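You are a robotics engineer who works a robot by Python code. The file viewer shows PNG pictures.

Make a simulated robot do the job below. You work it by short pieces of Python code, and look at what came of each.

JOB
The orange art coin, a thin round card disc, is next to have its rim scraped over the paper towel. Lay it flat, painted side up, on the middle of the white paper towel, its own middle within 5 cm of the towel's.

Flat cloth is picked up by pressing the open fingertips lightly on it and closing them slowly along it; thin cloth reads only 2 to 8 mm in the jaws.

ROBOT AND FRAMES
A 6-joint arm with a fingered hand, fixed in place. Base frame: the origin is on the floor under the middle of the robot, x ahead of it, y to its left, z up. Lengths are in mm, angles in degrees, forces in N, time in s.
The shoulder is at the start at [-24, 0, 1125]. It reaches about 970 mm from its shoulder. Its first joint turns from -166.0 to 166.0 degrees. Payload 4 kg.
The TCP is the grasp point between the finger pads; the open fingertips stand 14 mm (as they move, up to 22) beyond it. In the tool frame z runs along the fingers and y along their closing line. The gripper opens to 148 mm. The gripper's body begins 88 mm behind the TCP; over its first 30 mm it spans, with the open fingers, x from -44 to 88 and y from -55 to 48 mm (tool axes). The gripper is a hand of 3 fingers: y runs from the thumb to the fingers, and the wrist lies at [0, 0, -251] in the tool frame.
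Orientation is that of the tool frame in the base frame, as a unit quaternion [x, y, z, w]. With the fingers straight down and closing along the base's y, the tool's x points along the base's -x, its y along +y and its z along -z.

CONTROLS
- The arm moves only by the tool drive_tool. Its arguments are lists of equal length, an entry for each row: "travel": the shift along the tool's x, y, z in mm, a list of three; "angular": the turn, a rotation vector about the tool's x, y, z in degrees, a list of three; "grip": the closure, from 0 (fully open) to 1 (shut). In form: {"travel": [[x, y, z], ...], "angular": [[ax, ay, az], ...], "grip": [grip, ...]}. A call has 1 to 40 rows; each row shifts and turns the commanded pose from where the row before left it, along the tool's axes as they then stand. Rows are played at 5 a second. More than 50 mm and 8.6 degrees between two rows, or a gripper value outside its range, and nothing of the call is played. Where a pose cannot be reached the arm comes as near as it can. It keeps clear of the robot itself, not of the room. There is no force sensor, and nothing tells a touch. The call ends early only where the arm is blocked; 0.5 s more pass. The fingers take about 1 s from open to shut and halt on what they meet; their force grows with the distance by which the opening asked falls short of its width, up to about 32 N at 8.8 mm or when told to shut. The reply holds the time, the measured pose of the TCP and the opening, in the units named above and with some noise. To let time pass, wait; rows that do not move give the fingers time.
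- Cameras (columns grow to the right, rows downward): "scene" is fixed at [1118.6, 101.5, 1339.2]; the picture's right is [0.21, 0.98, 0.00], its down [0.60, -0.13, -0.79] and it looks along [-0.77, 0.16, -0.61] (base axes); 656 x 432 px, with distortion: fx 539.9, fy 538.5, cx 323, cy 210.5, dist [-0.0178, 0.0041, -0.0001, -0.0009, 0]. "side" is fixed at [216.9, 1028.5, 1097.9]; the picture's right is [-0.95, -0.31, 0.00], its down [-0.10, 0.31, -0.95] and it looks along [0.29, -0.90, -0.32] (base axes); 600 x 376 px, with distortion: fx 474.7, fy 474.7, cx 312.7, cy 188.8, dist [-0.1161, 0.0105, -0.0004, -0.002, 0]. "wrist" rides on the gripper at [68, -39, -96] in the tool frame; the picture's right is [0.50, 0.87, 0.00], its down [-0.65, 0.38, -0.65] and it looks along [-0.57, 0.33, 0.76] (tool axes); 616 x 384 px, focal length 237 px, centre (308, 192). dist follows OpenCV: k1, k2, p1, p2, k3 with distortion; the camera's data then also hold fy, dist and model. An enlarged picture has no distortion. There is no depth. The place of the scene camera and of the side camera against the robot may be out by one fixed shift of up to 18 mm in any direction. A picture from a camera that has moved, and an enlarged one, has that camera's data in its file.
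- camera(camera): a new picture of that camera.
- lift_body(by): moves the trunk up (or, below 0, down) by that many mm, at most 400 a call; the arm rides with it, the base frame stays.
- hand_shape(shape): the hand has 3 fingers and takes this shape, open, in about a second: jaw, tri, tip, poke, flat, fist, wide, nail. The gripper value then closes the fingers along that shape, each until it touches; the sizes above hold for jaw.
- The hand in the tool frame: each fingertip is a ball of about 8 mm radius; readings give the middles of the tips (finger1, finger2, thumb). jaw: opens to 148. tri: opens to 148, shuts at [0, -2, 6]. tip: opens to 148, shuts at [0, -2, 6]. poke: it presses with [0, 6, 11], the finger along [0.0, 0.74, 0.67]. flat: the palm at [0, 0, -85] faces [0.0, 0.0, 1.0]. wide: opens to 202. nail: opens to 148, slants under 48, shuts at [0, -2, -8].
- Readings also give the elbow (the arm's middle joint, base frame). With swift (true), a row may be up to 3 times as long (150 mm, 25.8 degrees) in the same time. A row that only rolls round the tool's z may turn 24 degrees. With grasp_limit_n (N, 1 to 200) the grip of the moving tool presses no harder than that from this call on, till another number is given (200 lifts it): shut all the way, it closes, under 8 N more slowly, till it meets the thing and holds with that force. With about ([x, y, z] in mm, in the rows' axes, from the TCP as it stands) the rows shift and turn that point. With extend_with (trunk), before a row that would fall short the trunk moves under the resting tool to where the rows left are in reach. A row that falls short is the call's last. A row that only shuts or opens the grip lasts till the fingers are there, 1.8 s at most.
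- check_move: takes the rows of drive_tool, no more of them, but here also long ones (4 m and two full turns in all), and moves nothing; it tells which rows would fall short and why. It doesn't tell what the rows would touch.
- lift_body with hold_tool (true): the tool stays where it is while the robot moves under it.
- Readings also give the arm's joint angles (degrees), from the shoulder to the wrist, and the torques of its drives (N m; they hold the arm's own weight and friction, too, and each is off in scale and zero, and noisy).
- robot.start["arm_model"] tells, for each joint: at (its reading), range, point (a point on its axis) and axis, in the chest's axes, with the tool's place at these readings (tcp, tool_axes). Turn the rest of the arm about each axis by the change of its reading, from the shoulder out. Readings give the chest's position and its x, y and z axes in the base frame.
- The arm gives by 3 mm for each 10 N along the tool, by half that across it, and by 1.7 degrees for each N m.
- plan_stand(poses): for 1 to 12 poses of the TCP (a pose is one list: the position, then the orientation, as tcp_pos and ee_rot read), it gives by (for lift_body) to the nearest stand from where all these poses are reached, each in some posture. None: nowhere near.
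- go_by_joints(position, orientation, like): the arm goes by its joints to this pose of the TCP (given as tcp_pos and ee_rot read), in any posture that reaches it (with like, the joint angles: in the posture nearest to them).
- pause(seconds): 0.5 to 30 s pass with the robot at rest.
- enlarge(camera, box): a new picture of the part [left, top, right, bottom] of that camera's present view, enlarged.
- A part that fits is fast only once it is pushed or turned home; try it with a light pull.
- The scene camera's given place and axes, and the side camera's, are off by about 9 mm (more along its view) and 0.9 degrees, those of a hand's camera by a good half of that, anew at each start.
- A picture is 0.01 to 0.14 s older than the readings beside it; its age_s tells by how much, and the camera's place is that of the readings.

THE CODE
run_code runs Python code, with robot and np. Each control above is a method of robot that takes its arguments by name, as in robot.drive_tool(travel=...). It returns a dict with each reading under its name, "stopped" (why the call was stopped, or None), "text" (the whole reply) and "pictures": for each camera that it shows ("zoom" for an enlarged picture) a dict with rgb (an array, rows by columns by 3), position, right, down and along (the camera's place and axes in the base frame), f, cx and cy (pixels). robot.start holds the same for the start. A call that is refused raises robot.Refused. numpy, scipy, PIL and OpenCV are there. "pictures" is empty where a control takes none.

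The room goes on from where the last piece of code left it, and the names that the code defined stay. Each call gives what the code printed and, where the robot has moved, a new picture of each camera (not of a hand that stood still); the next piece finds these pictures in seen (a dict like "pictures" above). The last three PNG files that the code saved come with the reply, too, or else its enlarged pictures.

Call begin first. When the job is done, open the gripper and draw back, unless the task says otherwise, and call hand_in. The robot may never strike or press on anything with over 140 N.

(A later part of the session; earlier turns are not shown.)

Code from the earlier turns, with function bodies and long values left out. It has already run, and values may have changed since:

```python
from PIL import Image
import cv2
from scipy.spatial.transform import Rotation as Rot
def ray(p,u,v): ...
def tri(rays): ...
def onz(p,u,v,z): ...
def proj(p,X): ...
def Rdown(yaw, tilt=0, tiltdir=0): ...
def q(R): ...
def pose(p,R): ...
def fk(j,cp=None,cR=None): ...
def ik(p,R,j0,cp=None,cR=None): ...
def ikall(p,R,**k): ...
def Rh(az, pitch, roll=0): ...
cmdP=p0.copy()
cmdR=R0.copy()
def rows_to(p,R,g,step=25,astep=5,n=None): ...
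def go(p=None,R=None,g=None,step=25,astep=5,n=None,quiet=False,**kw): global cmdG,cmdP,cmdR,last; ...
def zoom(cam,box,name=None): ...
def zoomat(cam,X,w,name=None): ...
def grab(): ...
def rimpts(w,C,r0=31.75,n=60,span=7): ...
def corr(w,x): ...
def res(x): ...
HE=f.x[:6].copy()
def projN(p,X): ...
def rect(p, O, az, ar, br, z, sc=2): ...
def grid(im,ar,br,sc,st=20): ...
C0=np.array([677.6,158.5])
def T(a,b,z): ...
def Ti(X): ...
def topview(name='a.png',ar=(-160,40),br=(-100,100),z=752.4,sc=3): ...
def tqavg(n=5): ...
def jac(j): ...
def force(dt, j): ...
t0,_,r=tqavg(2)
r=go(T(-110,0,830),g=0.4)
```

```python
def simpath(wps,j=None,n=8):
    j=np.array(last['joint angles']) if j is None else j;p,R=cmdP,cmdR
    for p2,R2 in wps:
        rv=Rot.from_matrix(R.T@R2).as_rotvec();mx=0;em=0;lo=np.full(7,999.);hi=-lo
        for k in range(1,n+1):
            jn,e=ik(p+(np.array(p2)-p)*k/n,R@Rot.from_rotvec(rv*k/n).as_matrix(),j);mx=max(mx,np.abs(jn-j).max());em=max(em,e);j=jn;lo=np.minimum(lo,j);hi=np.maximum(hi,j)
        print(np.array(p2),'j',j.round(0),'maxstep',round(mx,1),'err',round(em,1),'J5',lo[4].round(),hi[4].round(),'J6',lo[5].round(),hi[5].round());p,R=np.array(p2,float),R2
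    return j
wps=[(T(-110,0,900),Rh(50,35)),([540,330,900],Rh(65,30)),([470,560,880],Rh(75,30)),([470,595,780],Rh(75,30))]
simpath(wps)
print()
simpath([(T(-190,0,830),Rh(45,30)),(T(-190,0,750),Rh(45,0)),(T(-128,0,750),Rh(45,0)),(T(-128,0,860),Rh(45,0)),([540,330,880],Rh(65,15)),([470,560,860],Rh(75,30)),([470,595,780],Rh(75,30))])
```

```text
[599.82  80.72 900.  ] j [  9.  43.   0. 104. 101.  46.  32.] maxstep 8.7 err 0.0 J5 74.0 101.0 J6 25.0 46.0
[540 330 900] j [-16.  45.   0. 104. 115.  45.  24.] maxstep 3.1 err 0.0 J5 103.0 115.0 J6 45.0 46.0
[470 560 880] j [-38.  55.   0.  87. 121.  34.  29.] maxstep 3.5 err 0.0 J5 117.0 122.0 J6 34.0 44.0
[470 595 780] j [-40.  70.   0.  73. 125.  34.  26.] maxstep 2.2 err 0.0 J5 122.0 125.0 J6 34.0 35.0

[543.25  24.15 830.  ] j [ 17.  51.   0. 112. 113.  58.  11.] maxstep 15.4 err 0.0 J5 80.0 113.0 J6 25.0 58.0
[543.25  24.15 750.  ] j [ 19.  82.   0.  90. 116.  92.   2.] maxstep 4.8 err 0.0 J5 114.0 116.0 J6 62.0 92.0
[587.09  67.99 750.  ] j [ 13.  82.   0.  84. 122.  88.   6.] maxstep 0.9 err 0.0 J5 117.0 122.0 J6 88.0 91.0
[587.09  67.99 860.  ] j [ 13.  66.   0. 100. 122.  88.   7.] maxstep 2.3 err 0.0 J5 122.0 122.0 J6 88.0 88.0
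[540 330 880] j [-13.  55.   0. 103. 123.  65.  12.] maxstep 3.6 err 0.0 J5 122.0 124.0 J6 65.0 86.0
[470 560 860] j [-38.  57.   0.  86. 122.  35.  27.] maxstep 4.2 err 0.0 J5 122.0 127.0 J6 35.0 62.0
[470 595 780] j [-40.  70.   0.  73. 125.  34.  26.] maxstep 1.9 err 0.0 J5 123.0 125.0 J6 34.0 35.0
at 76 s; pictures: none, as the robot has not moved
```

```python
go(T(-110,0,900),Rh(50,35),g=0.0)
go([540,330,920],Rh(65,30),step=35)
go([450,520,910],Rh(75,35),step=35)
wt=corr(robot.camera(camera='wrist')['pictures']['wrist'],HE)
ar=(-120,280);br=(-700,-300)
Image.fromarray(grid(rect(wt,C0,45,ar,br,754.5,2),ar,br,2)).save('a.png')
```

```text
t 77.3 pos [598.1, 79.9, 899.5] err [-1.72 -0.82 -0.5 ] aerr [-0.06 -0.12  0.  ] open 147.9 tips [[70.6, 40.9, 6.2], [-70.6, 41.2, 7.2], [0.2, -81.9, 5.3]] tq [-0.09, -20.52, -1.54, -4.81, 0.57, 0.73, -0.1]  
t 79.4 pos [539.0, 329.5, 919.0] err [-1.  -0.5 -1. ] aerr [-0.16 -0.07 -0.  ] open 147.7 tips [[70.6, 40.9, 6.2], [-70.6, 41.2, 7.2], [0.2, -81.9, 5.3]] tq [-1.28, -20.27, -1.62, -4.71, 0.3, 0.78, -0.06]  
t 81.2 pos [448.0, 518.4, 906.5] err [-2.  -1.6 -3.5] aerr [-0.12 -0.05  0.2 ] open 147.7 tips [[70.6, 40.9, 6.2], [-70.6, 41.2, 7.2], [0.2, -81.9, 5.3]] tq [-2.45, -21.28, -1.78, -5.57, 0.32, 0.7, -0.02]
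at 81 s; pictures: scene, wrist, side, a.png
```

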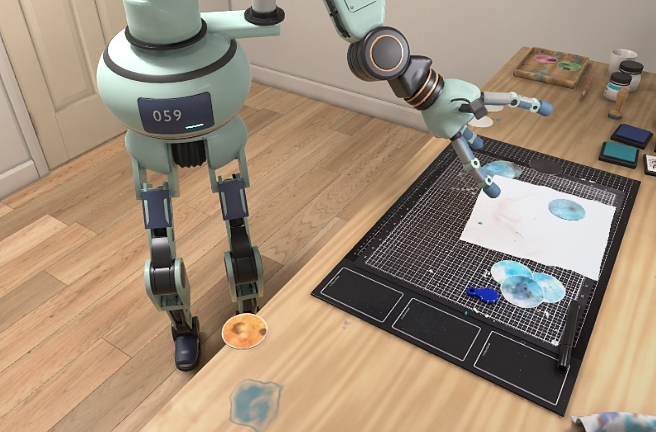

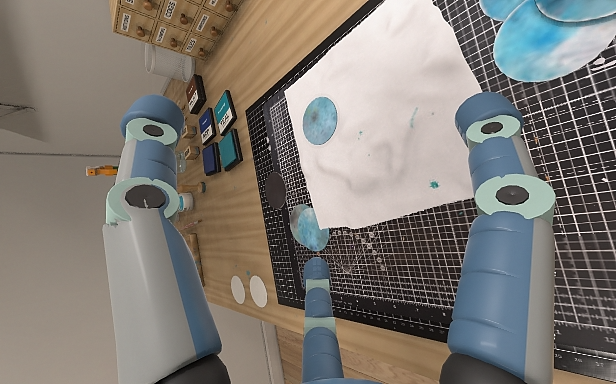

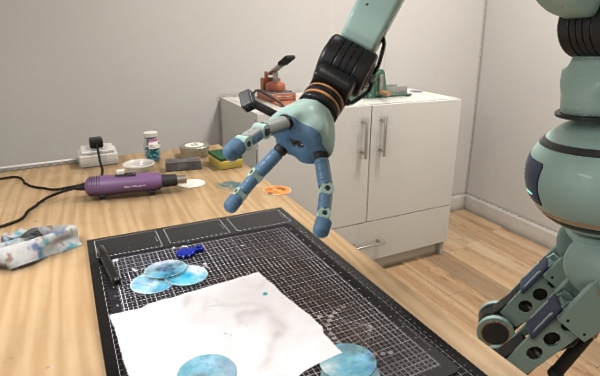

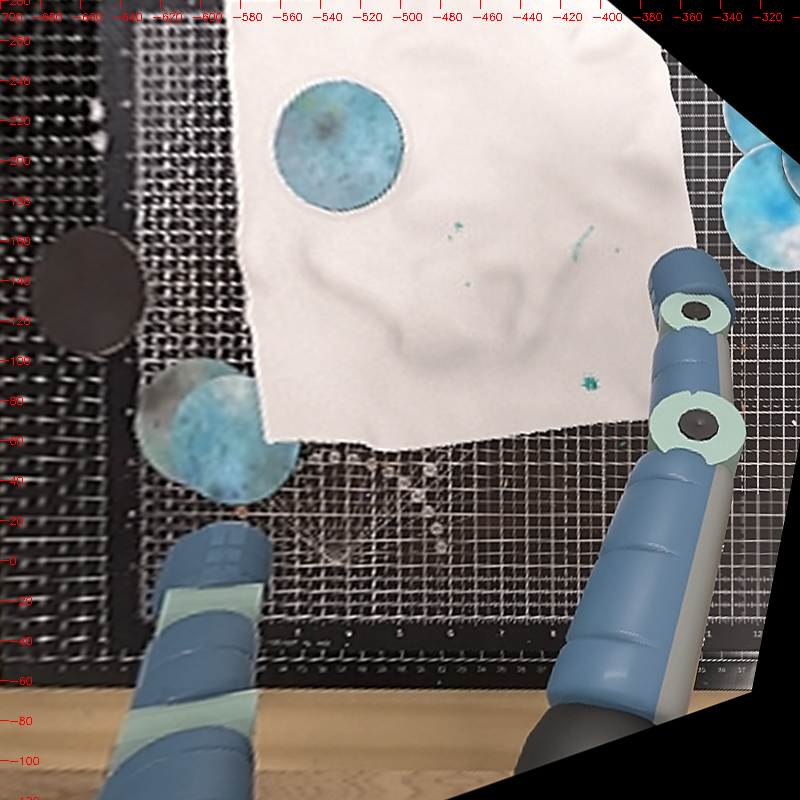

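```python
W2=[wt]
for p,R in [([480,590,930],Rh(70,30,-25)),([480,600,850],Rh(75,30))]:
    simpath([(p,R)])
    go(p,R);robot.pause(seconds=0.6)
    W2.append(corr(robot.camera(camera='wrist')['pictures']['wrist'],HE))
ar=(20,330);br=(-620,-310)
Image.fromarray(np.hstack([grid(rect(w,C0,45,ar,br,754.5,2),ar,br,2) for w in W2[1:]])).save('a.png')
```

```text
[480 590 930] j [-42.  51.   0.  85. 125.  27.   7.] maxstep 3.2 err 0.0 J5 117.0 125.0 J6 27.0 30.0
t 82.7 pos [478.5, 588.8, 927.5] err [-1.5 -1.2 -2.5] aerr [-0.47 -0.28  0.04] open 147.7 tips [[70.6, 40.9, 6.2], [-70.6, 41.2, 7.2], [0.2, -81.9, 5.3]] tq [-2.39, -23.41, -1.63, -6.43, 0.39, 0.79, -0.09]  
[480 600 850] j [-40.  62.   0.  76. 119.  31.  33.] maxstep 4.3 err 0.0 J5 119.0 124.0 J6 27.0 31.0
t 84.7 pos [479.9, 598.5, 848.6] err [-0.1 -1.5 -1.4] aerr [0.02 0.12 0.08] open 147.7 tips [[70.6, 40.9, 6.2], [-70.6, 41.2, 7.2], [0.2, -81.9, 5.3]] tq [-3.19, -24.33, -1.55, -5.87, 0.42, 0.69, -0.07]
at 85 s; pictures: scene, wrist, side, a.png
```

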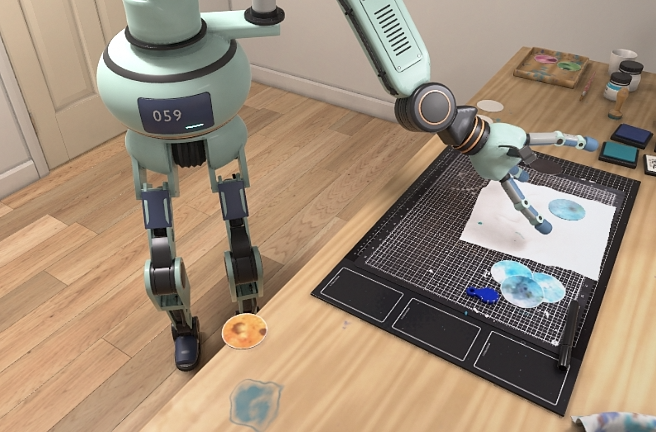

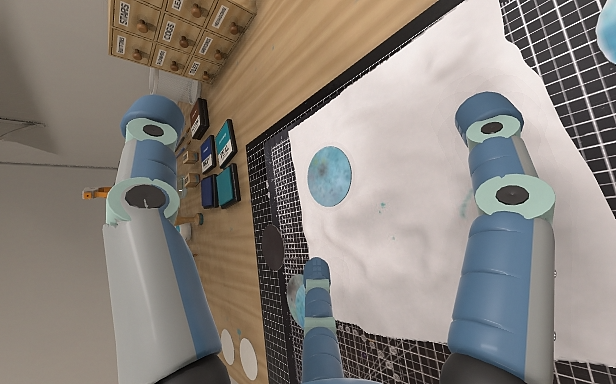

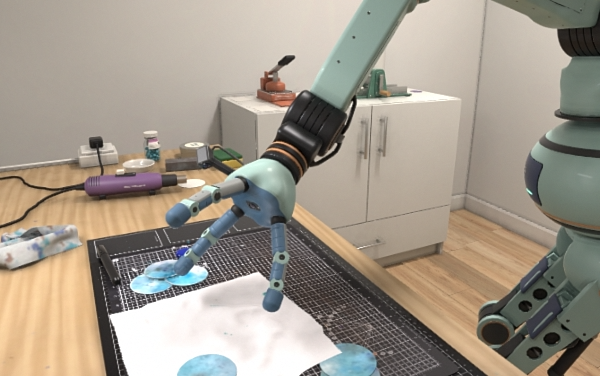

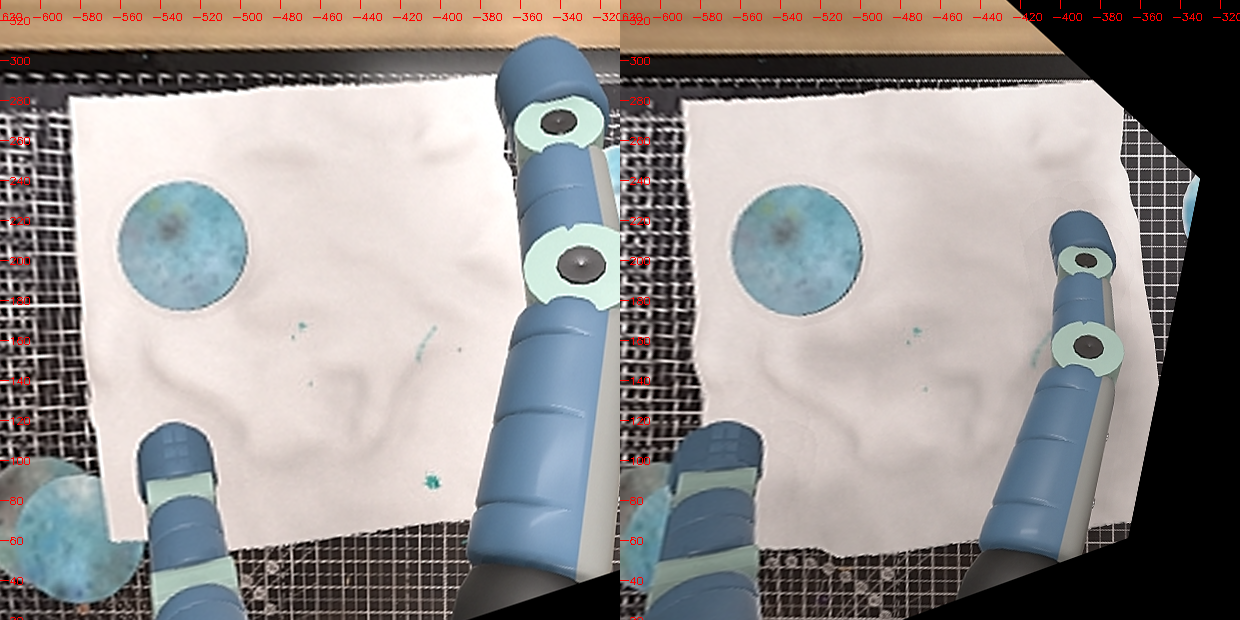

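```python
def rr(w,a,b,z=754.5):
    d=T(a,b,z)-w['position'];return w['position'],d/np.linalg.norm(d)
for nm,pts in [('speck',[(167.3,-471),(167,-469),(165,-471.7)]),('blue',[(207.5,-530.5),(207.3,-528.5),(205.2,-531.8)]),('speck2',[(138,-466.5),(138.2,-464.6),(135.4,-467.3)])]:
    X,e=tri([rr(w,*p) for w,p in zip(W2,pts)]);print(nm,Ti(X),e)
print(T(176,-467,756),T(171,-456,756))
go([480,560,900],Rh(70,30),step=30,quiet=True)
go([540,330,900],Rh(60,25),step=35,quiet=True)
go(T(-190,0,880),Rh(45,15),g=0.5,step=35,quiet=True)
go(T(-190,0,790),Rh(45,0),g=0.68,step=20)
go(T(-175,0,750),Rh(45,0),step=10)
print(last['text'])
```

```text
speck [ 165.27 -467.14  761.51] [0.4, 1.1, 0.8]
blue [ 204.4  -525.29  761.19] [0.3, 1.3, 1.1]
speck2 [ 136.92 -462.78  761.61] [0.6, 1.3, 0.9]
[471.83 613.17 756.  ] [476.07 601.86 756.  ]
t 91.8 pos [543.0, 22.7, 789.4] err [-0.25 -1.45 -0.6 ] aerr [-0.02 -0.26  0.03] open 46.4 tips [[25.7, 14.8, 5.6], [-25.5, 14.5, 5.8], [-0.8, -32.1, 6.3]] tq [-0.15, -21.6, -1.73, -1.81, 0.24, 0.84, -0.1]  
t 93.3 pos [553.2, 33.6, 748.6] err [-0.66 -1.16 -1.4 ] aerr [-0.09 -0.22 -0.  ] open 47.2 tips [[26.9, 14.7, 5.9], [-27.8, 16.4, 6.0], [-0.8, -32.1, 6.3]] tq [-0.21, -21.61, -1.74, -2.33, 0.25, 0.93, -0.11]  
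time: 93.3
tcp_pos: [553.2, 33.6, 748.6]
ee_rot: [0.653, -0.269, 0.272, -0.653]
opening: 47.2
shape: jaw
fingertips: [[26.9, 14.7, 5.9], [-27.8, 16.4, 6.0], [-0.8, -32.1, 6.3]]
joint angles: [17.8, 81.9, 0.0, 88.8, 117.3, 91.2, 2.6]
joint torques: [-0.21, -21.61, -1.74, -2.33, 0.25, 0.93, -0.11]
elbow: [333.0, -113.7, 1093.4]
joints allow a turn about the tool's z of: [170.0, -170.0]
trunk travel left (down, up): [-275.0, 42.0]
chest position: [-54.9, -0.9, 1129.5]
chest axes: [[0.9912, 0.0, -0.1322], [0.0, 1.0, 0.0], [0.1322, 0.0, 0.9912]]
at 93 s; pictures: scene, wrist, side
```

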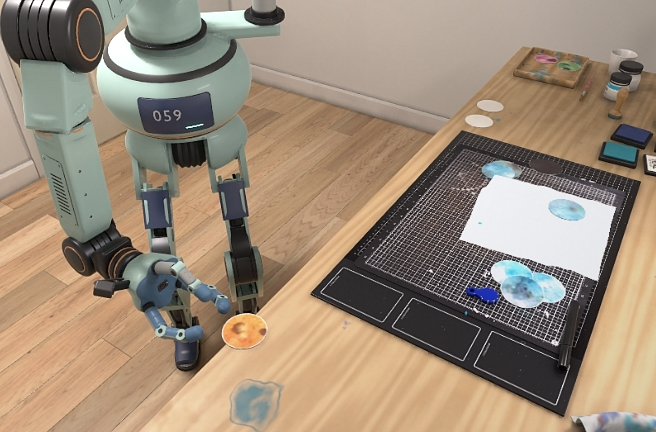

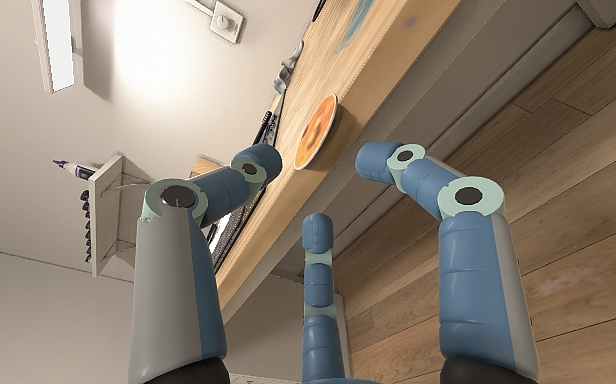

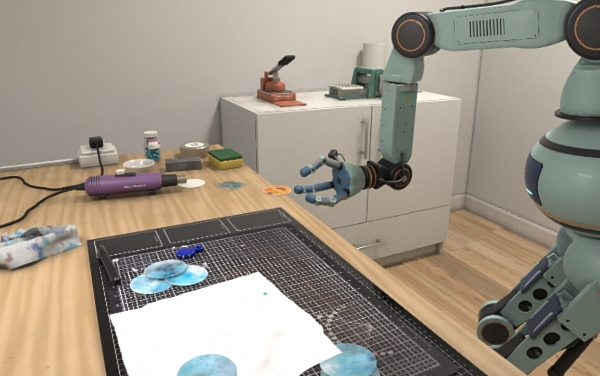

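```python
go(T(-150,0,751),step=6)
robot.pause(seconds=0.5)
def overlay(z,pts,col=(0,255,0)):
    im=np.ascontiguousarray(z['rgb']).copy()
    for X in pts:
        u,v=proj(z,X);cv2.circle(im,(int(round(u)),int(round(v))),1,col,-1)
    return im
def circ(C,r=31.75,R=np.eye(3),n=48): return [C+R@np.array([r*np.cos(t),r*np.sin(t),0]) for t in np.linspace(0,2*np.pi,n,endpoint=False)]
z=corr(zoom('wrist',[215,90,425,221]),HE)
pts=circ(T(-103.3,0,752.4))+[T(-110.5,b,750.8) for b in range(-80,81,8)]
Image.fromarray(overlay(z,pts)).save('a.png')
zs=zoom('side',[240,155,340,218],'b.png');zc=zoom('scene',[170,275,290,354],'c.png')
```

```text
t 94.6 pos [569.5, 50.4, 751.2] err [-2.03 -2.03  0.2 ] aerr [-0.06 -0.15 -0.08] open 47.2 tips [[26.9, 14.7, 5.9], [-27.8, 16.4, 6.0], [-0.8, -32.1, 6.3]] tq [-0.3, -21.3, -1.66, -2.68, 0.27, 0.92, -0.03]
at 95 s; pictures: scene, wrist, side, a.png, b.png, c.png
```

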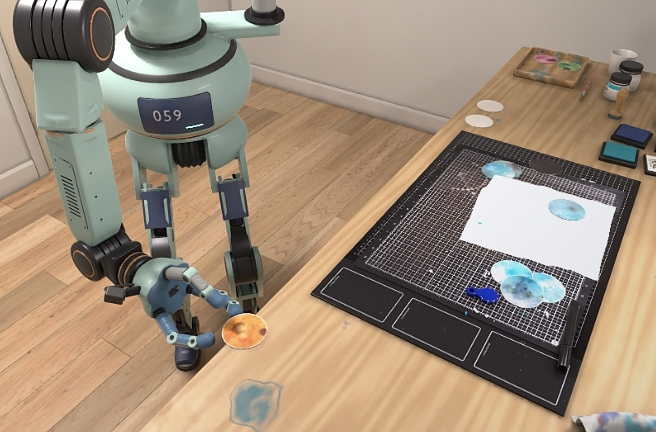

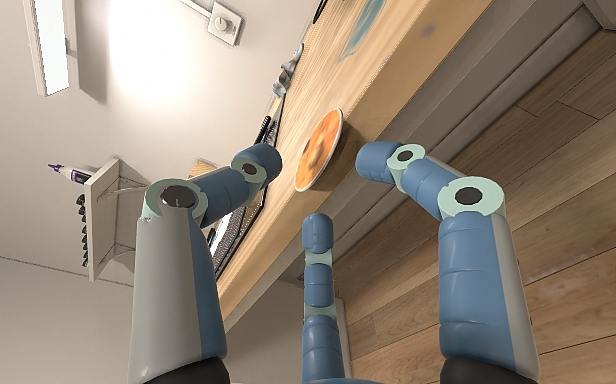

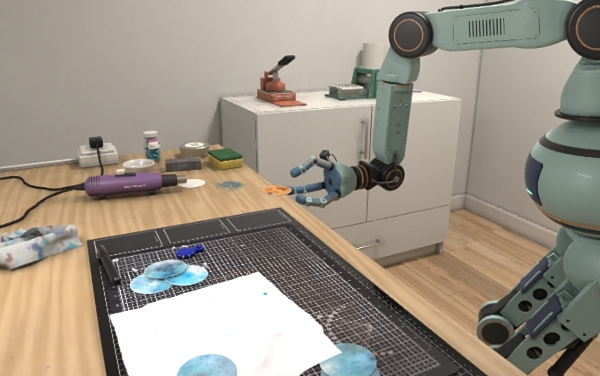

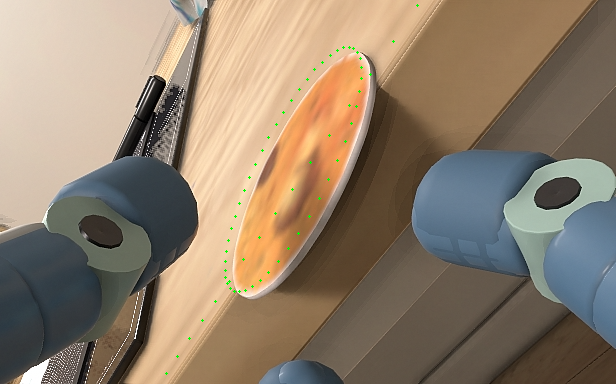

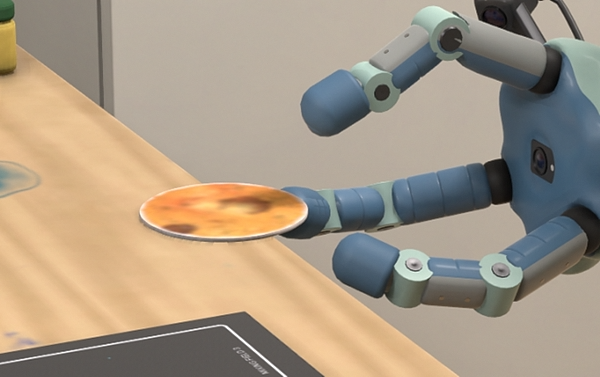

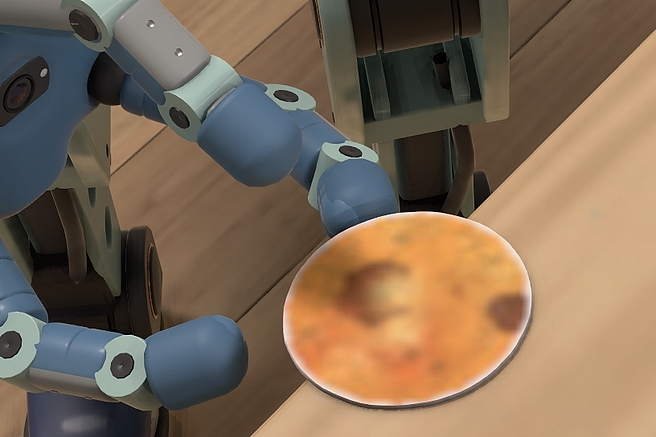

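```python
r=robot.pause(seconds=0.5);print(r['tcp_pos'],r['ee_rot'],r['fingertips'])
zraw=zoom('wrist',[205,105,425,265]);z=corr(zraw,HE)
Rm=Rot.from_quat(r['ee_rot']).as_matrix();tp=np.array(r['tcp_pos'])
print('cam in tool',Rm.T@(zraw['position']-tp),Rm.T@(z['position']-tp))
im=np.ascontiguousarray(z['rgb']).copy()
for cam,col in((z,(0,255,0)),(zraw,(255,0,0))):
    for t in r['fingertips']:
        X=tp+Rm@np.array(t);u,v=proj(cam,X);rad=cam['f']*8/((X-cam['position'])@cam['along'])
        cv2.circle(im,(int(u),int(v)),int(rad),col,1)
im=cv2.resize(im,None,fx=2,fy=2,interpolation=cv2.INTER_CUBIC)
Image.fromarray(im).save('a.png')
```

```text
[569.3, 50.3, 751.2] [0.653, -0.27, 0.272, -0.653] [[26.9, 14.7, 5.9], [-27.8, 16.4, 6.0], [-0.8, -32.1, 6.3]]
cam in tool [ 69.81 -38.92 -95.61] [ 72.57 -46.89 -98.07]
at 96 s; pictures: scene, wrist, side, a.png
```

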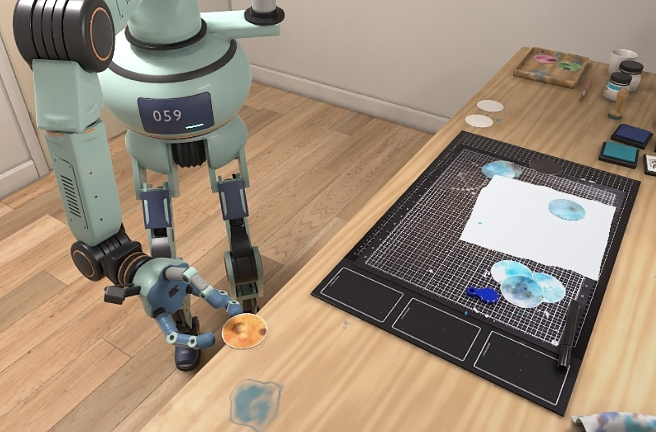

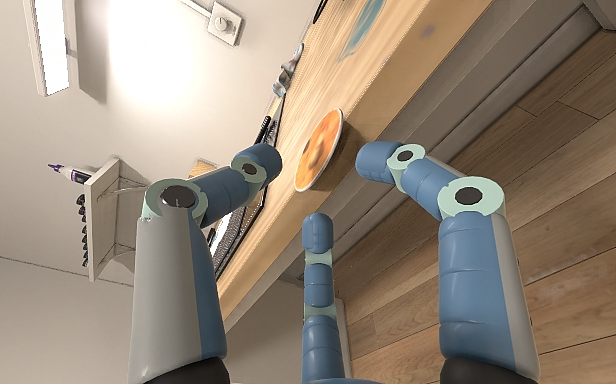

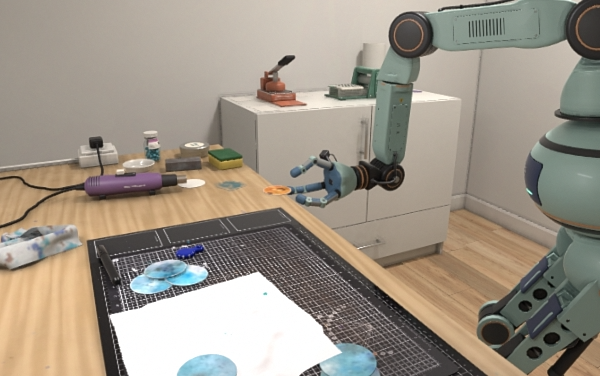

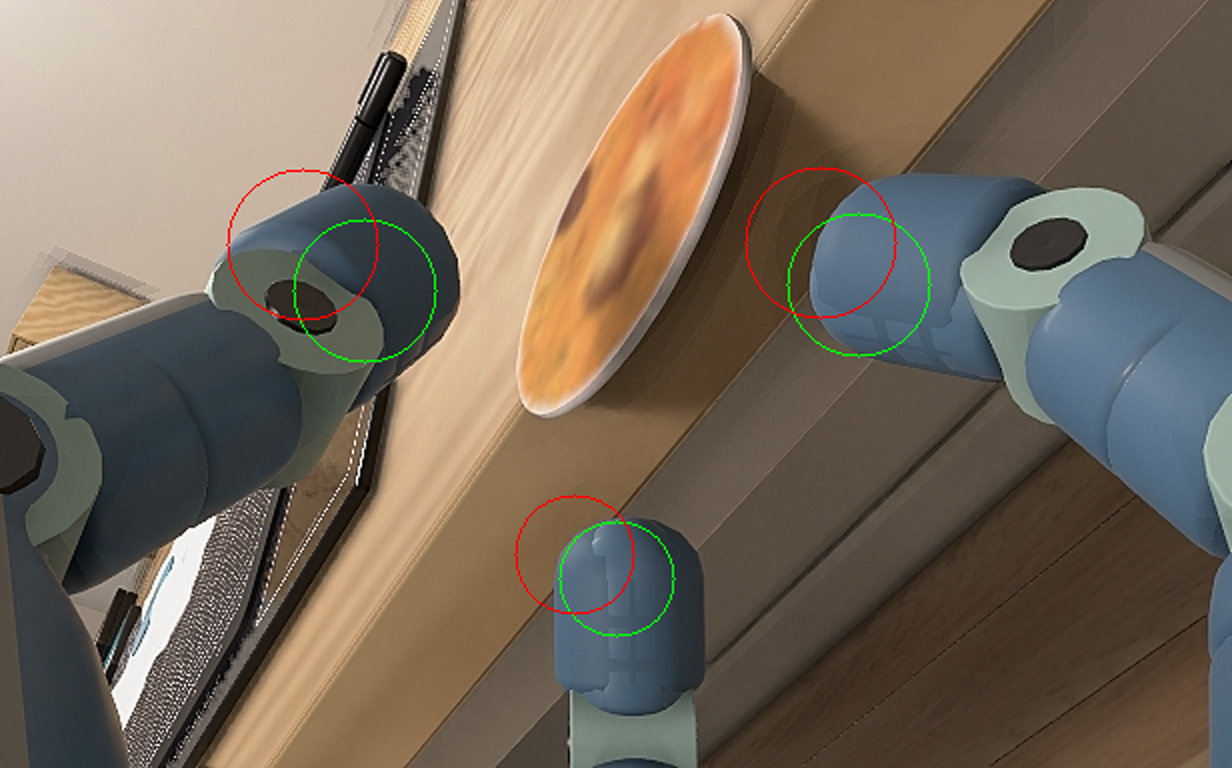

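```python
r=go(T(-136,0,750),step=4);print(Ti(r['tcp_pos']))
r=go(T(-128,0,750),step=2);print(Ti(r['tcp_pos']))
r=go(g=0.8,n=4,grasp_limit_n=6);print(Ti(r['tcp_pos']))
z=zoom('wrist',[215,110,425,241],'a.png')
zs=zoom('side',[240,155,340,218],'b.png');zc=zoom('scene',[180,285,290,357],'c.png')
```

```text
t 96.8 pos [579.8, 60.7, 750.1] err [-1.63 -1.63  0.1 ] aerr [-0.06 -0.15 -0.08] open 47.2 tips [[26.9, 14.7, 5.9], [-27.8, 16.4, 6.0], [-0.8, -32.1, 6.3]] tq [-0.75, -22.43, -1.62, -2.28, 0.32, 0.91, -0.09]  
[-138.31   -0.    750.1 ]
t 97.9 pos [586.4, 67.3, 749.9] err [-0.69 -0.69 -0.1 ] aerr [-0.09 -0.22 -0.  ] open 47.2 tips [[26.9, 14.7, 5.9], [-27.8, 16.4, 6.0], [-0.8, -32.1, 6.3]] tq [-0.36, -22.23, -1.8, -2.34, 0.31, 0.9, -0.11]  
[-128.98   -0.    749.9 ]
t 99.8 pos [586.4, 67.3, 750.1] err [-0.69 -0.69  0.1 ] aerr [-0.06 -0.15 -0.08] open 28.7 tips [[15.1, 9.0, 4.6], [-17.1, 10.0, 5.4], [0.2, -20.1, 4.8]] tq [-0.44, -22.06, -1.75, -2.59, 0.22, 0.94, -0.09]  
[-128.98   -0.    750.1 ]
at 100 s; pictures: scene, wrist, side, a.png, b.png, c.png
```

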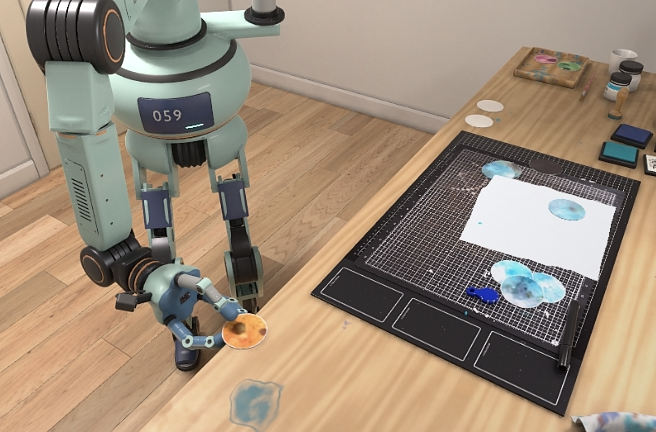

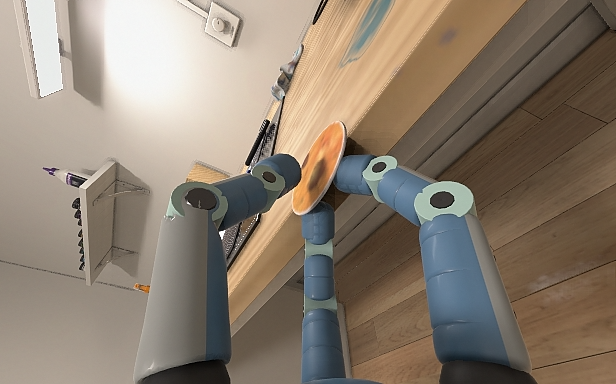

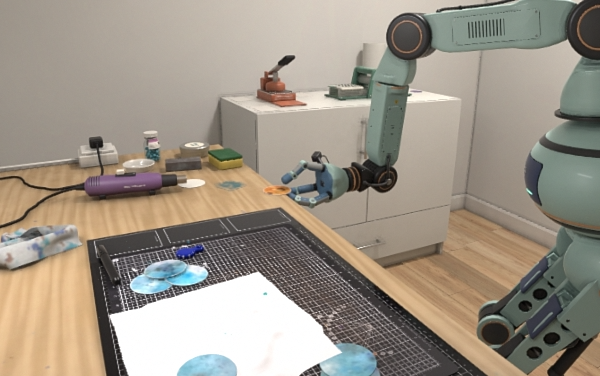

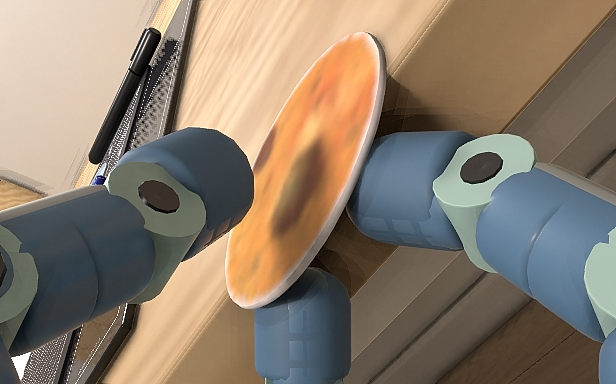

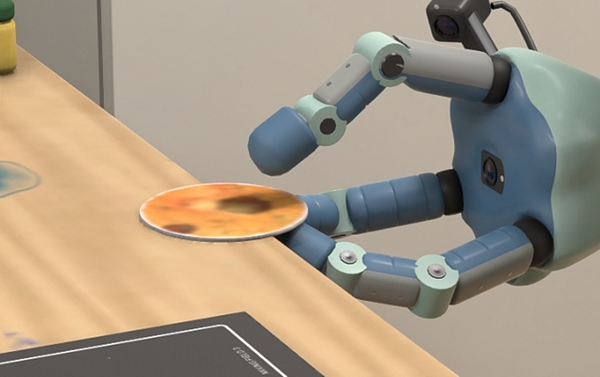

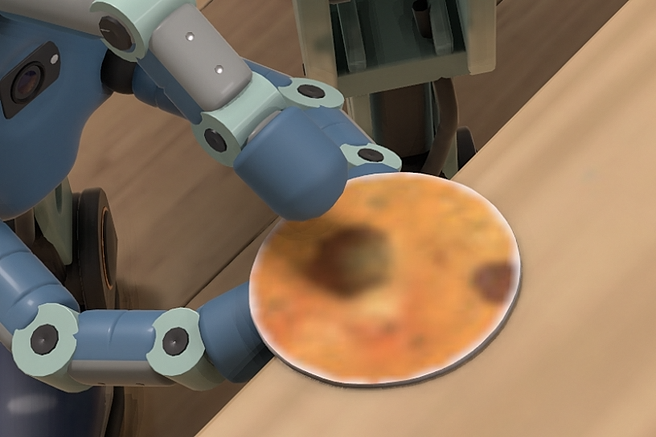

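```python
r=go(T(-126.7,0,749.7),step=2);print(Ti(r['tcp_pos']))
r=go(g=1.0,n=14,grasp_limit_n=6);print(Ti(r['tcp_pos']))
r=robot.pause(seconds=1);print(r['opening'],r['fingertips'],r['joint torques'])
z=zoom('wrist',[215,110,425,241],'a.png')
zs=zoom('side',[240,155,340,218],'b.png');zc=zoom('scene',[180,285,290,357],'c.png')
```

```text
t 100.3 pos [588.8, 67.6, 750.9] err [ 0.79 -1.31  1.2 ] aerr [-0.06 -0.15 -0.08] open 28.6 tips [[18.9, 10.6, 5.9], [-18.4, 10.6, 6.2], [0.3, -23.0, 5.8]] tq [-0.2, -21.79, -1.73, -2.8, 0.29, 0.93, -0.04]  
[-127.07    1.48  750.9 ]
t 103.5 pos [588.8, 67.6, 751.0] err [ 0.79 -1.31  1.3 ] aerr [-0.06 -0.15 -0.08] open 8.7 tips [[7.0, 3.4, 3.7], [-6.9, 4.0, 4.1], [0.0, -9.6, 4.7]] tq [-0.22, -22.16, -1.81, -2.71, 0.24, 0.94, -0.07]  
[-127.07    1.48  751.  ]
8.7 [[7.0, 3.4, 3.7], [-6.9, 4.0, 4.1], [0.0, -9.6, 4.7]] [-0.08, -22.07, -1.83, -2.72, 0.23, 0.92, -0.08]
at 105 s; pictures: scene, wrist, side, a.png, b.png, c.png
```

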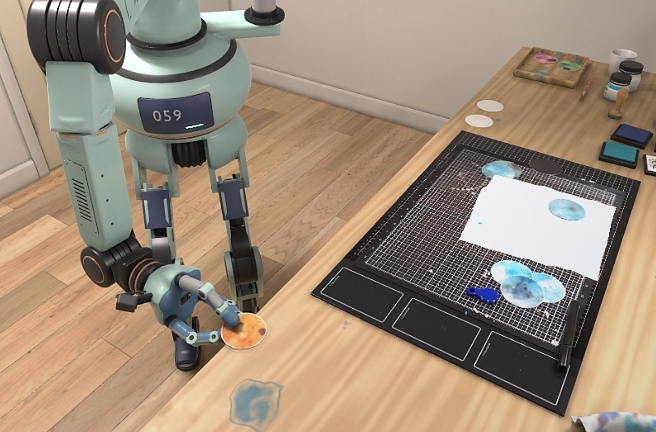

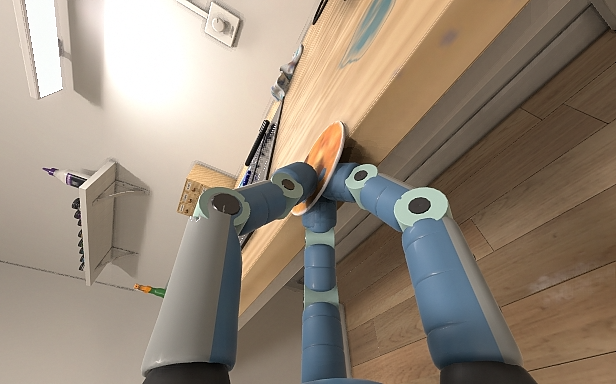

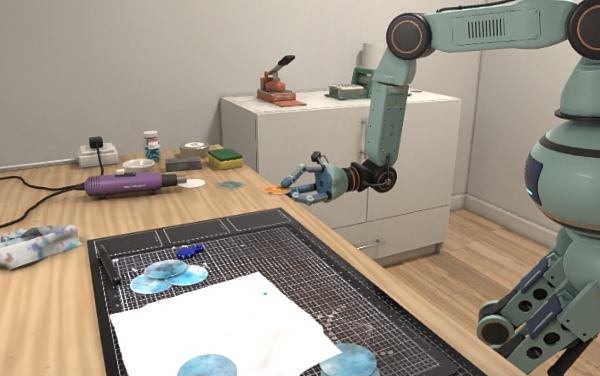

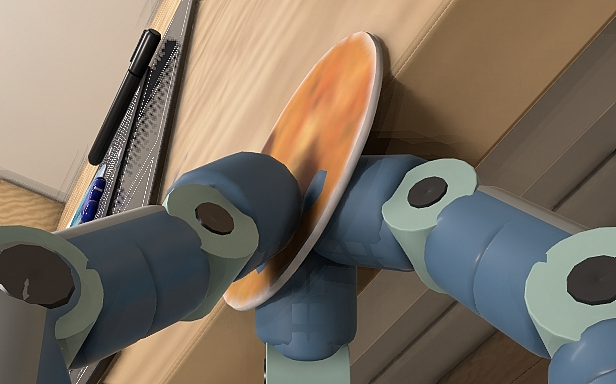

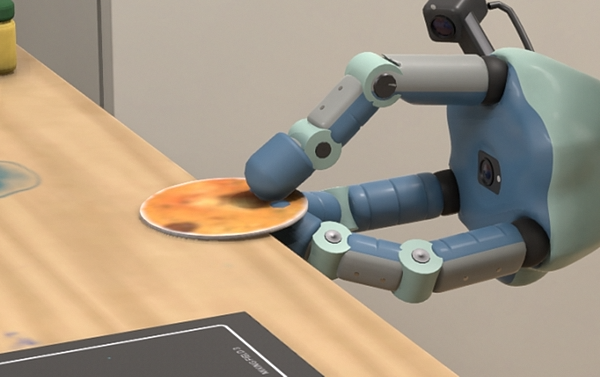

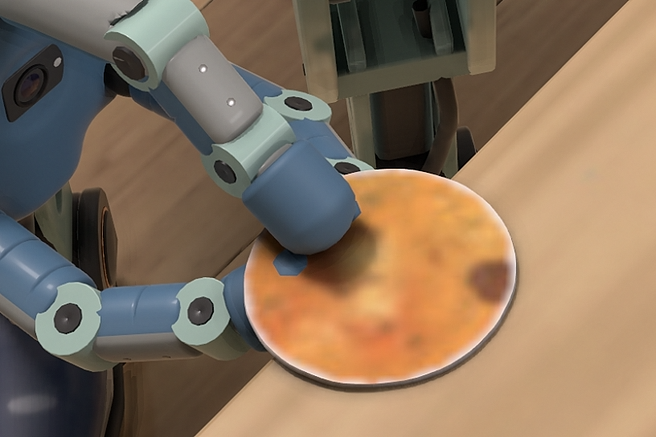

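```python
r=go(T(-126.7,0,758),step=2)
r=robot.pause(seconds=1.5);print(r['opening'],r['fingertips'])
z=zoom('wrist',[215,110,425,241],'a.png')
zs=zoom('side',[240,155,340,218],'b.png');zc=zoom('scene',[180,285,290,357],'c.png')
```

```text
t 105.8 pos [588.1, 67.0, 758.1] err [ 0.09 -1.91  0.1 ] aerr [-0.29 -0.06  0.1 ] open 8.1 tips [[7.0, 3.4, 3.7], [-6.9, 4.0, 4.1], [0.0, -9.6, 4.7]] tq [-0.08, -21.98, -1.74, -2.61, 0.2, 0.93, -0.04]  
8.1 [[7.3, 3.2, 4.0], [-6.8, 3.5, 4.0], [0.0, -9.6, 4.7]]
at 107 s; pictures: scene, wrist, side, a.png, b.png, c.png
```

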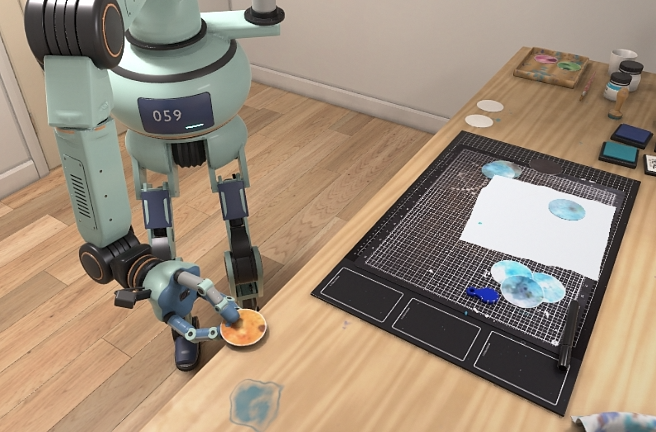

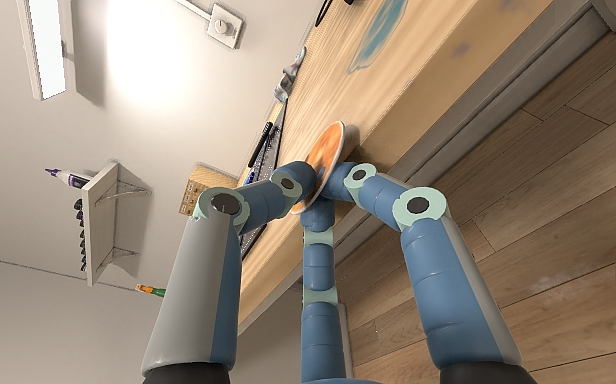

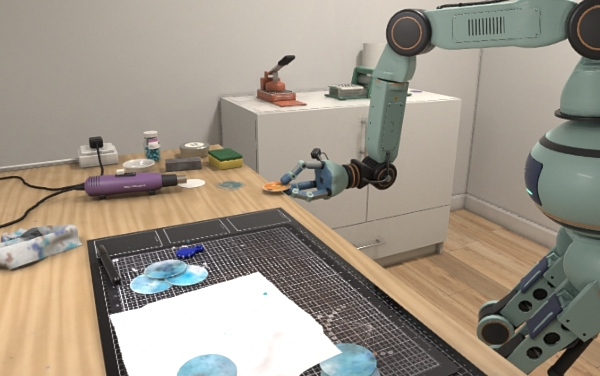

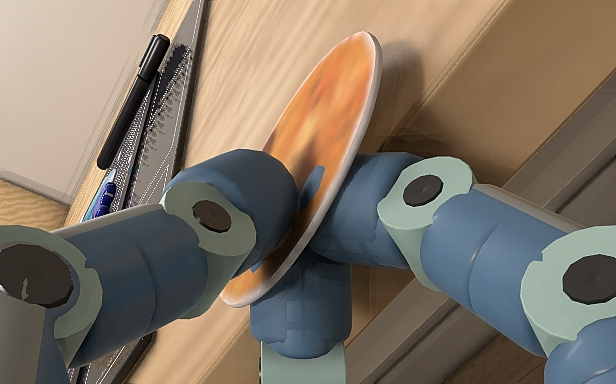

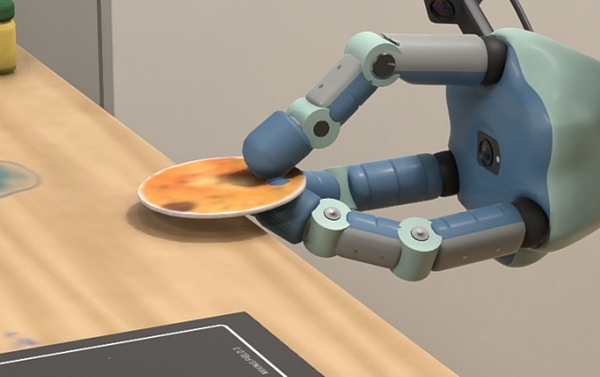

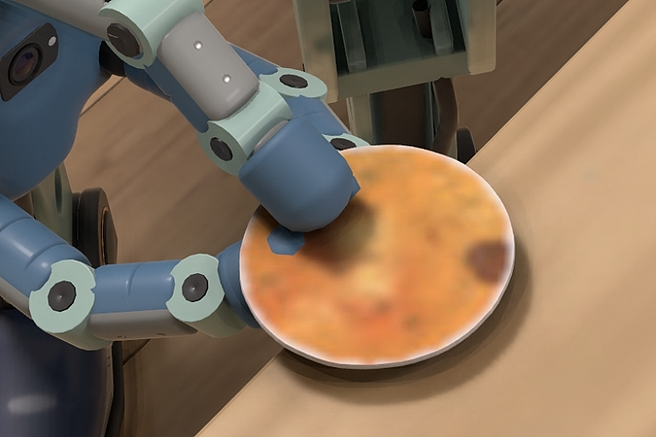

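```python
r=go(T(-126.7,0,790),Rh(45,4),step=6)
r=go(T(-115,0,825),Rh(45,12),step=8,astep=2)
r=go(T(-40,-40,830),Rh(50,20),step=12,astep=2)
z=zoom('wrist',[215,110,425,241],'a.png')
zs=zoomat('side',cmdP,120,'b.png')
print(r['joint angles'])
```

```text
t 109.1 pos [588.4, 69.2, 790.6] err [0.39 0.29 0.6 ] aerr [-0.46  0.03  0.19] open 8.0 tips [[6.7, 3.6, 3.7], [-6.3, 3.7, 3.9], [0.0, -9.6, 4.7]] tq [-0.63, -21.46, -1.72, -2.65, 0.32, 0.88, 0.0]  
t 110.5 pos [594.9, 75.5, 825.4] err [-1.38 -1.68  0.4 ] aerr [ 0.12 -0.02 -0.08] open 8.2 tips [[6.7, 3.6, 3.7], [-6.3, 3.7, 3.9], [0.0, -9.6, 4.7]] tq [-0.17, -22.13, -1.67, -3.28, 0.2, 0.87, -0.03]  
t 112.5 pos [619.1, 156.8, 829.1] err [-1.93 -1.7  -0.9 ] aerr [-0.33  0.06  0.14] open 8.2 tips [[6.7, 3.6, 3.7], [-6.3, 3.7, 3.9], [0.0, -9.6, 4.7]] tq [-0.48, -23.05, -1.6, -3.62, 0.47, 0.79, -0.08]  
[2.5, 59.4, 0.0, 96.6, 121.1, 60.7, 14.9]
at 113 s; pictures: scene, wrist, side, a.png, b.png
```

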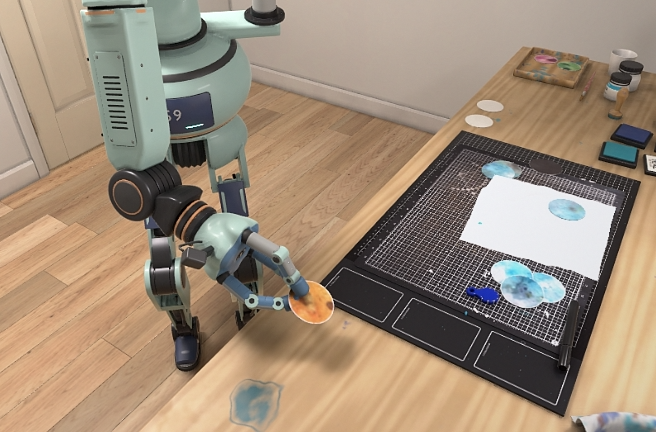

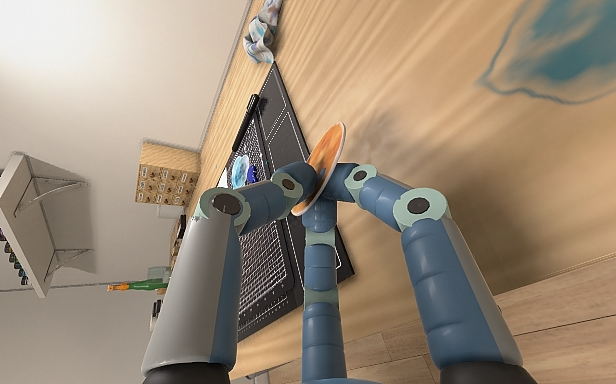

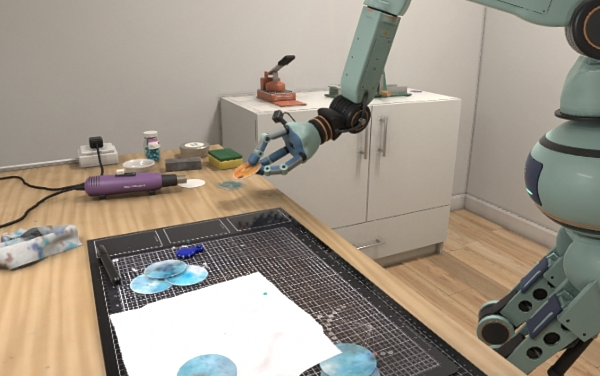

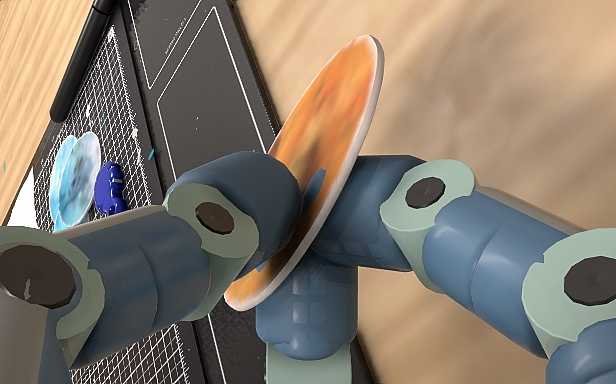

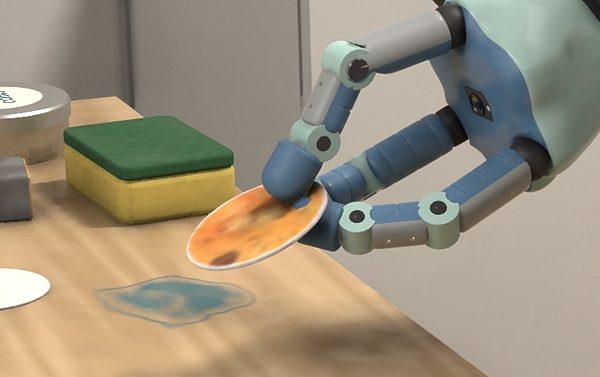

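```python
Rp=Rh(70,30);pp=np.array([471.,587.5,805])
simpath([([540,380,840],Rh(62,27)),(pp+[0,0,30],Rp),(pp,Rp),(pp+[0,0,-28],Rp)])
go([540,380,840],Rh(62,27),step=18,astep=2)
go(pp+[0,0,30],Rp,step=15,astep=2)
go(pp,Rp,step=5)
robot.pause(seconds=0.5)
zref=zoom('wrist',[215,110,425,241],'a.png')
zs=zoom('side',[170,250,330,350],'b.png');zc=zoom('scene',[470,160,620,259],'c.png')
```

```text
[540 380 840] j [-21.  55.   0.  99. 130.  48.  14.] maxstep 3.0 err 0.0 J5 123.0 130.0 J6 48.0 60.0
[471.  587.5 835. ] j [-41.  61.   0.  82. 135.  32.  21.] maxstep 3.4 err 0.0 J5 132.0 136.0 J6 32.0 46.0
[471.  587.5 805. ] j [-41.  65.   0.  79. 136.  33.  19.] maxstep 0.5 err 0.0 J5 135.0 136.0 J6 32.0 33.0
[471.  587.5 777. ] j [-41.  69.   0.  76. 137.  34.  18.] maxstep 0.5 err 0.0 J5 136.0 137.0 J6 33.0 34.0
t 115.7 pos [539.4, 379.9, 839.7] err [-0.6 -0.1 -0.3] aerr [-0.31 -0.26 -0.04] open 7.8 tips [[5.7, 4.0, 3.8], [-6.3, 3.7, 3.9], [0.0, -9.6, 4.7]] tq [-1.47, -22.12, -1.67, -3.96, 0.25, 0.9, -0.09]  
t 119.3 pos [468.3, 586.0, 833.9] err [-2.7 -1.5 -1.1] aerr [-0.35  0.07  0.19] open 0.1 tips [[6.2, 4.6, 7.0], [-6.1, 3.5, 5.8], [1.1, -5.8, 7.1]] tq [-2.72, -24.5, -1.54, -5.2, 0.38, 0.83, -0.08]  
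t 120.7 pos [470.2, 586.2, 803.2] err [-0.8 -1.3 -1.8] aerr [-0.35  0.07  0.19] open 0.1 tips [[6.2, 4.6, 7.0], [-6.1, 3.5, 5.8], [1.1, -5.8, 7.1]] tq [-2.81, -24.7, -1.55, -5.37, 0.35, 0.85, -0.05]
at 121 s; pictures: scene, wrist, side, a.png, b.png, c.png
```

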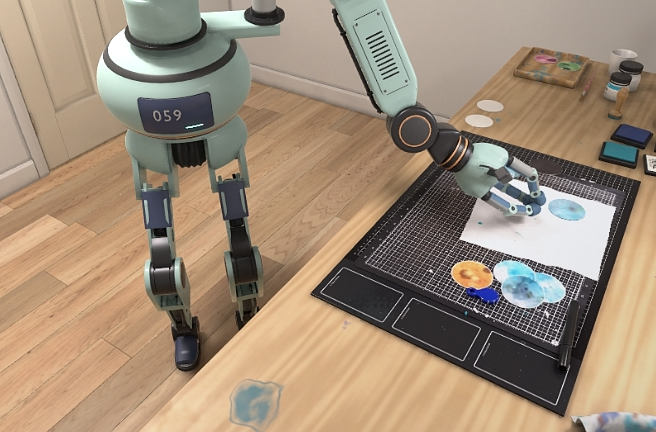

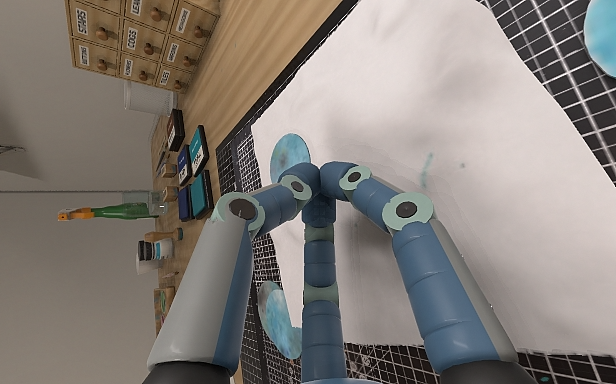

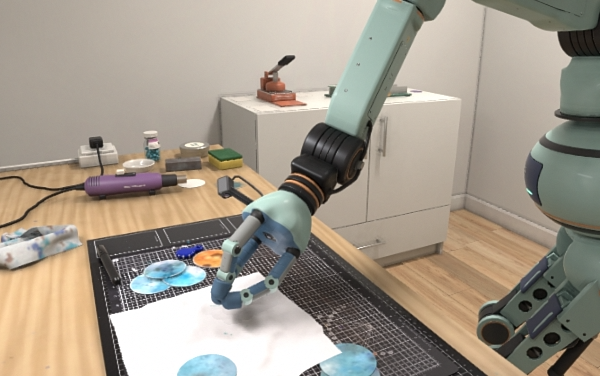

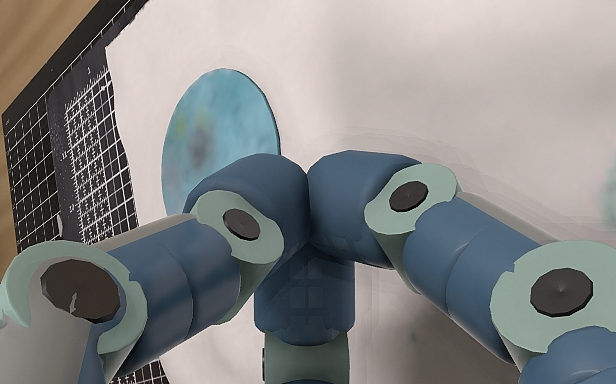

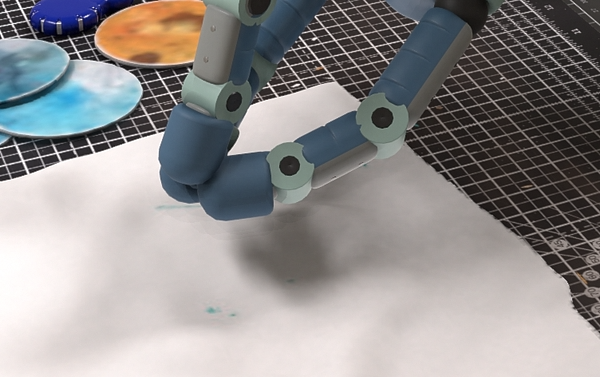

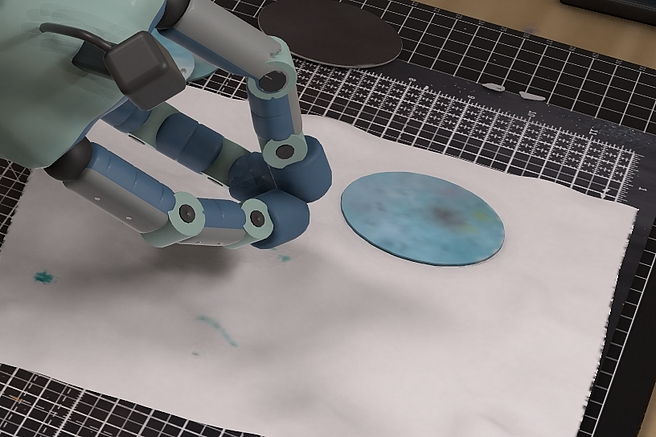

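```python
go(pp+[0,0,70],Rp,step=15)
go([540,400,880],Rh(55,45),g=0.0,step=25,astep=3)
robot.pause(seconds=0.6)
w=corr(robot.camera(camera='wrist')['pictures']['wrist'],HE)
ar=(-130,230);br=(-460,-80)
Image.fromarray(grid(rect(w,C0,45,ar,br,755,2.5),ar,br,2.5)).save('a.png')
zs=zoom('side',[120,220,260,308],'b.png');zc=zoom('scene',[430,235,580,334],'c.png')
print(last['joint angles'])
```

```text
t 122.6 pos [469.6, 585.4, 874.9] err [-1.4 -2.1 -0.1] aerr [-0.37 -0.03  0.14] open 0.1 tips [[6.2, 4.6, 7.0], [-6.1, 3.5, 5.8], [1.1, -5.8, 7.1]] tq [-2.47, -23.22, -1.67, -5.89, 0.24, 0.74, -0.04]  
t 124.7 pos [537.8, 398.0, 879.5] err [-2.2 -2.  -0.5] aerr [-0.06 -0.23 -0.  ] open 133.7 tips [[69.4, 39.7, 5.9], [-68.5, 40.3, 5.9], [0.2, -78.1, 6.6]] tq [-2.65, -21.35, -1.5, -5.7, 0.34, 0.45, -0.09]  
[-28.5, 44.1, 0.0, 98.1, 121.6, 18.6, 34.8]
at 125 s; pictures: scene, wrist, side, a.png, b.png, c.png
```

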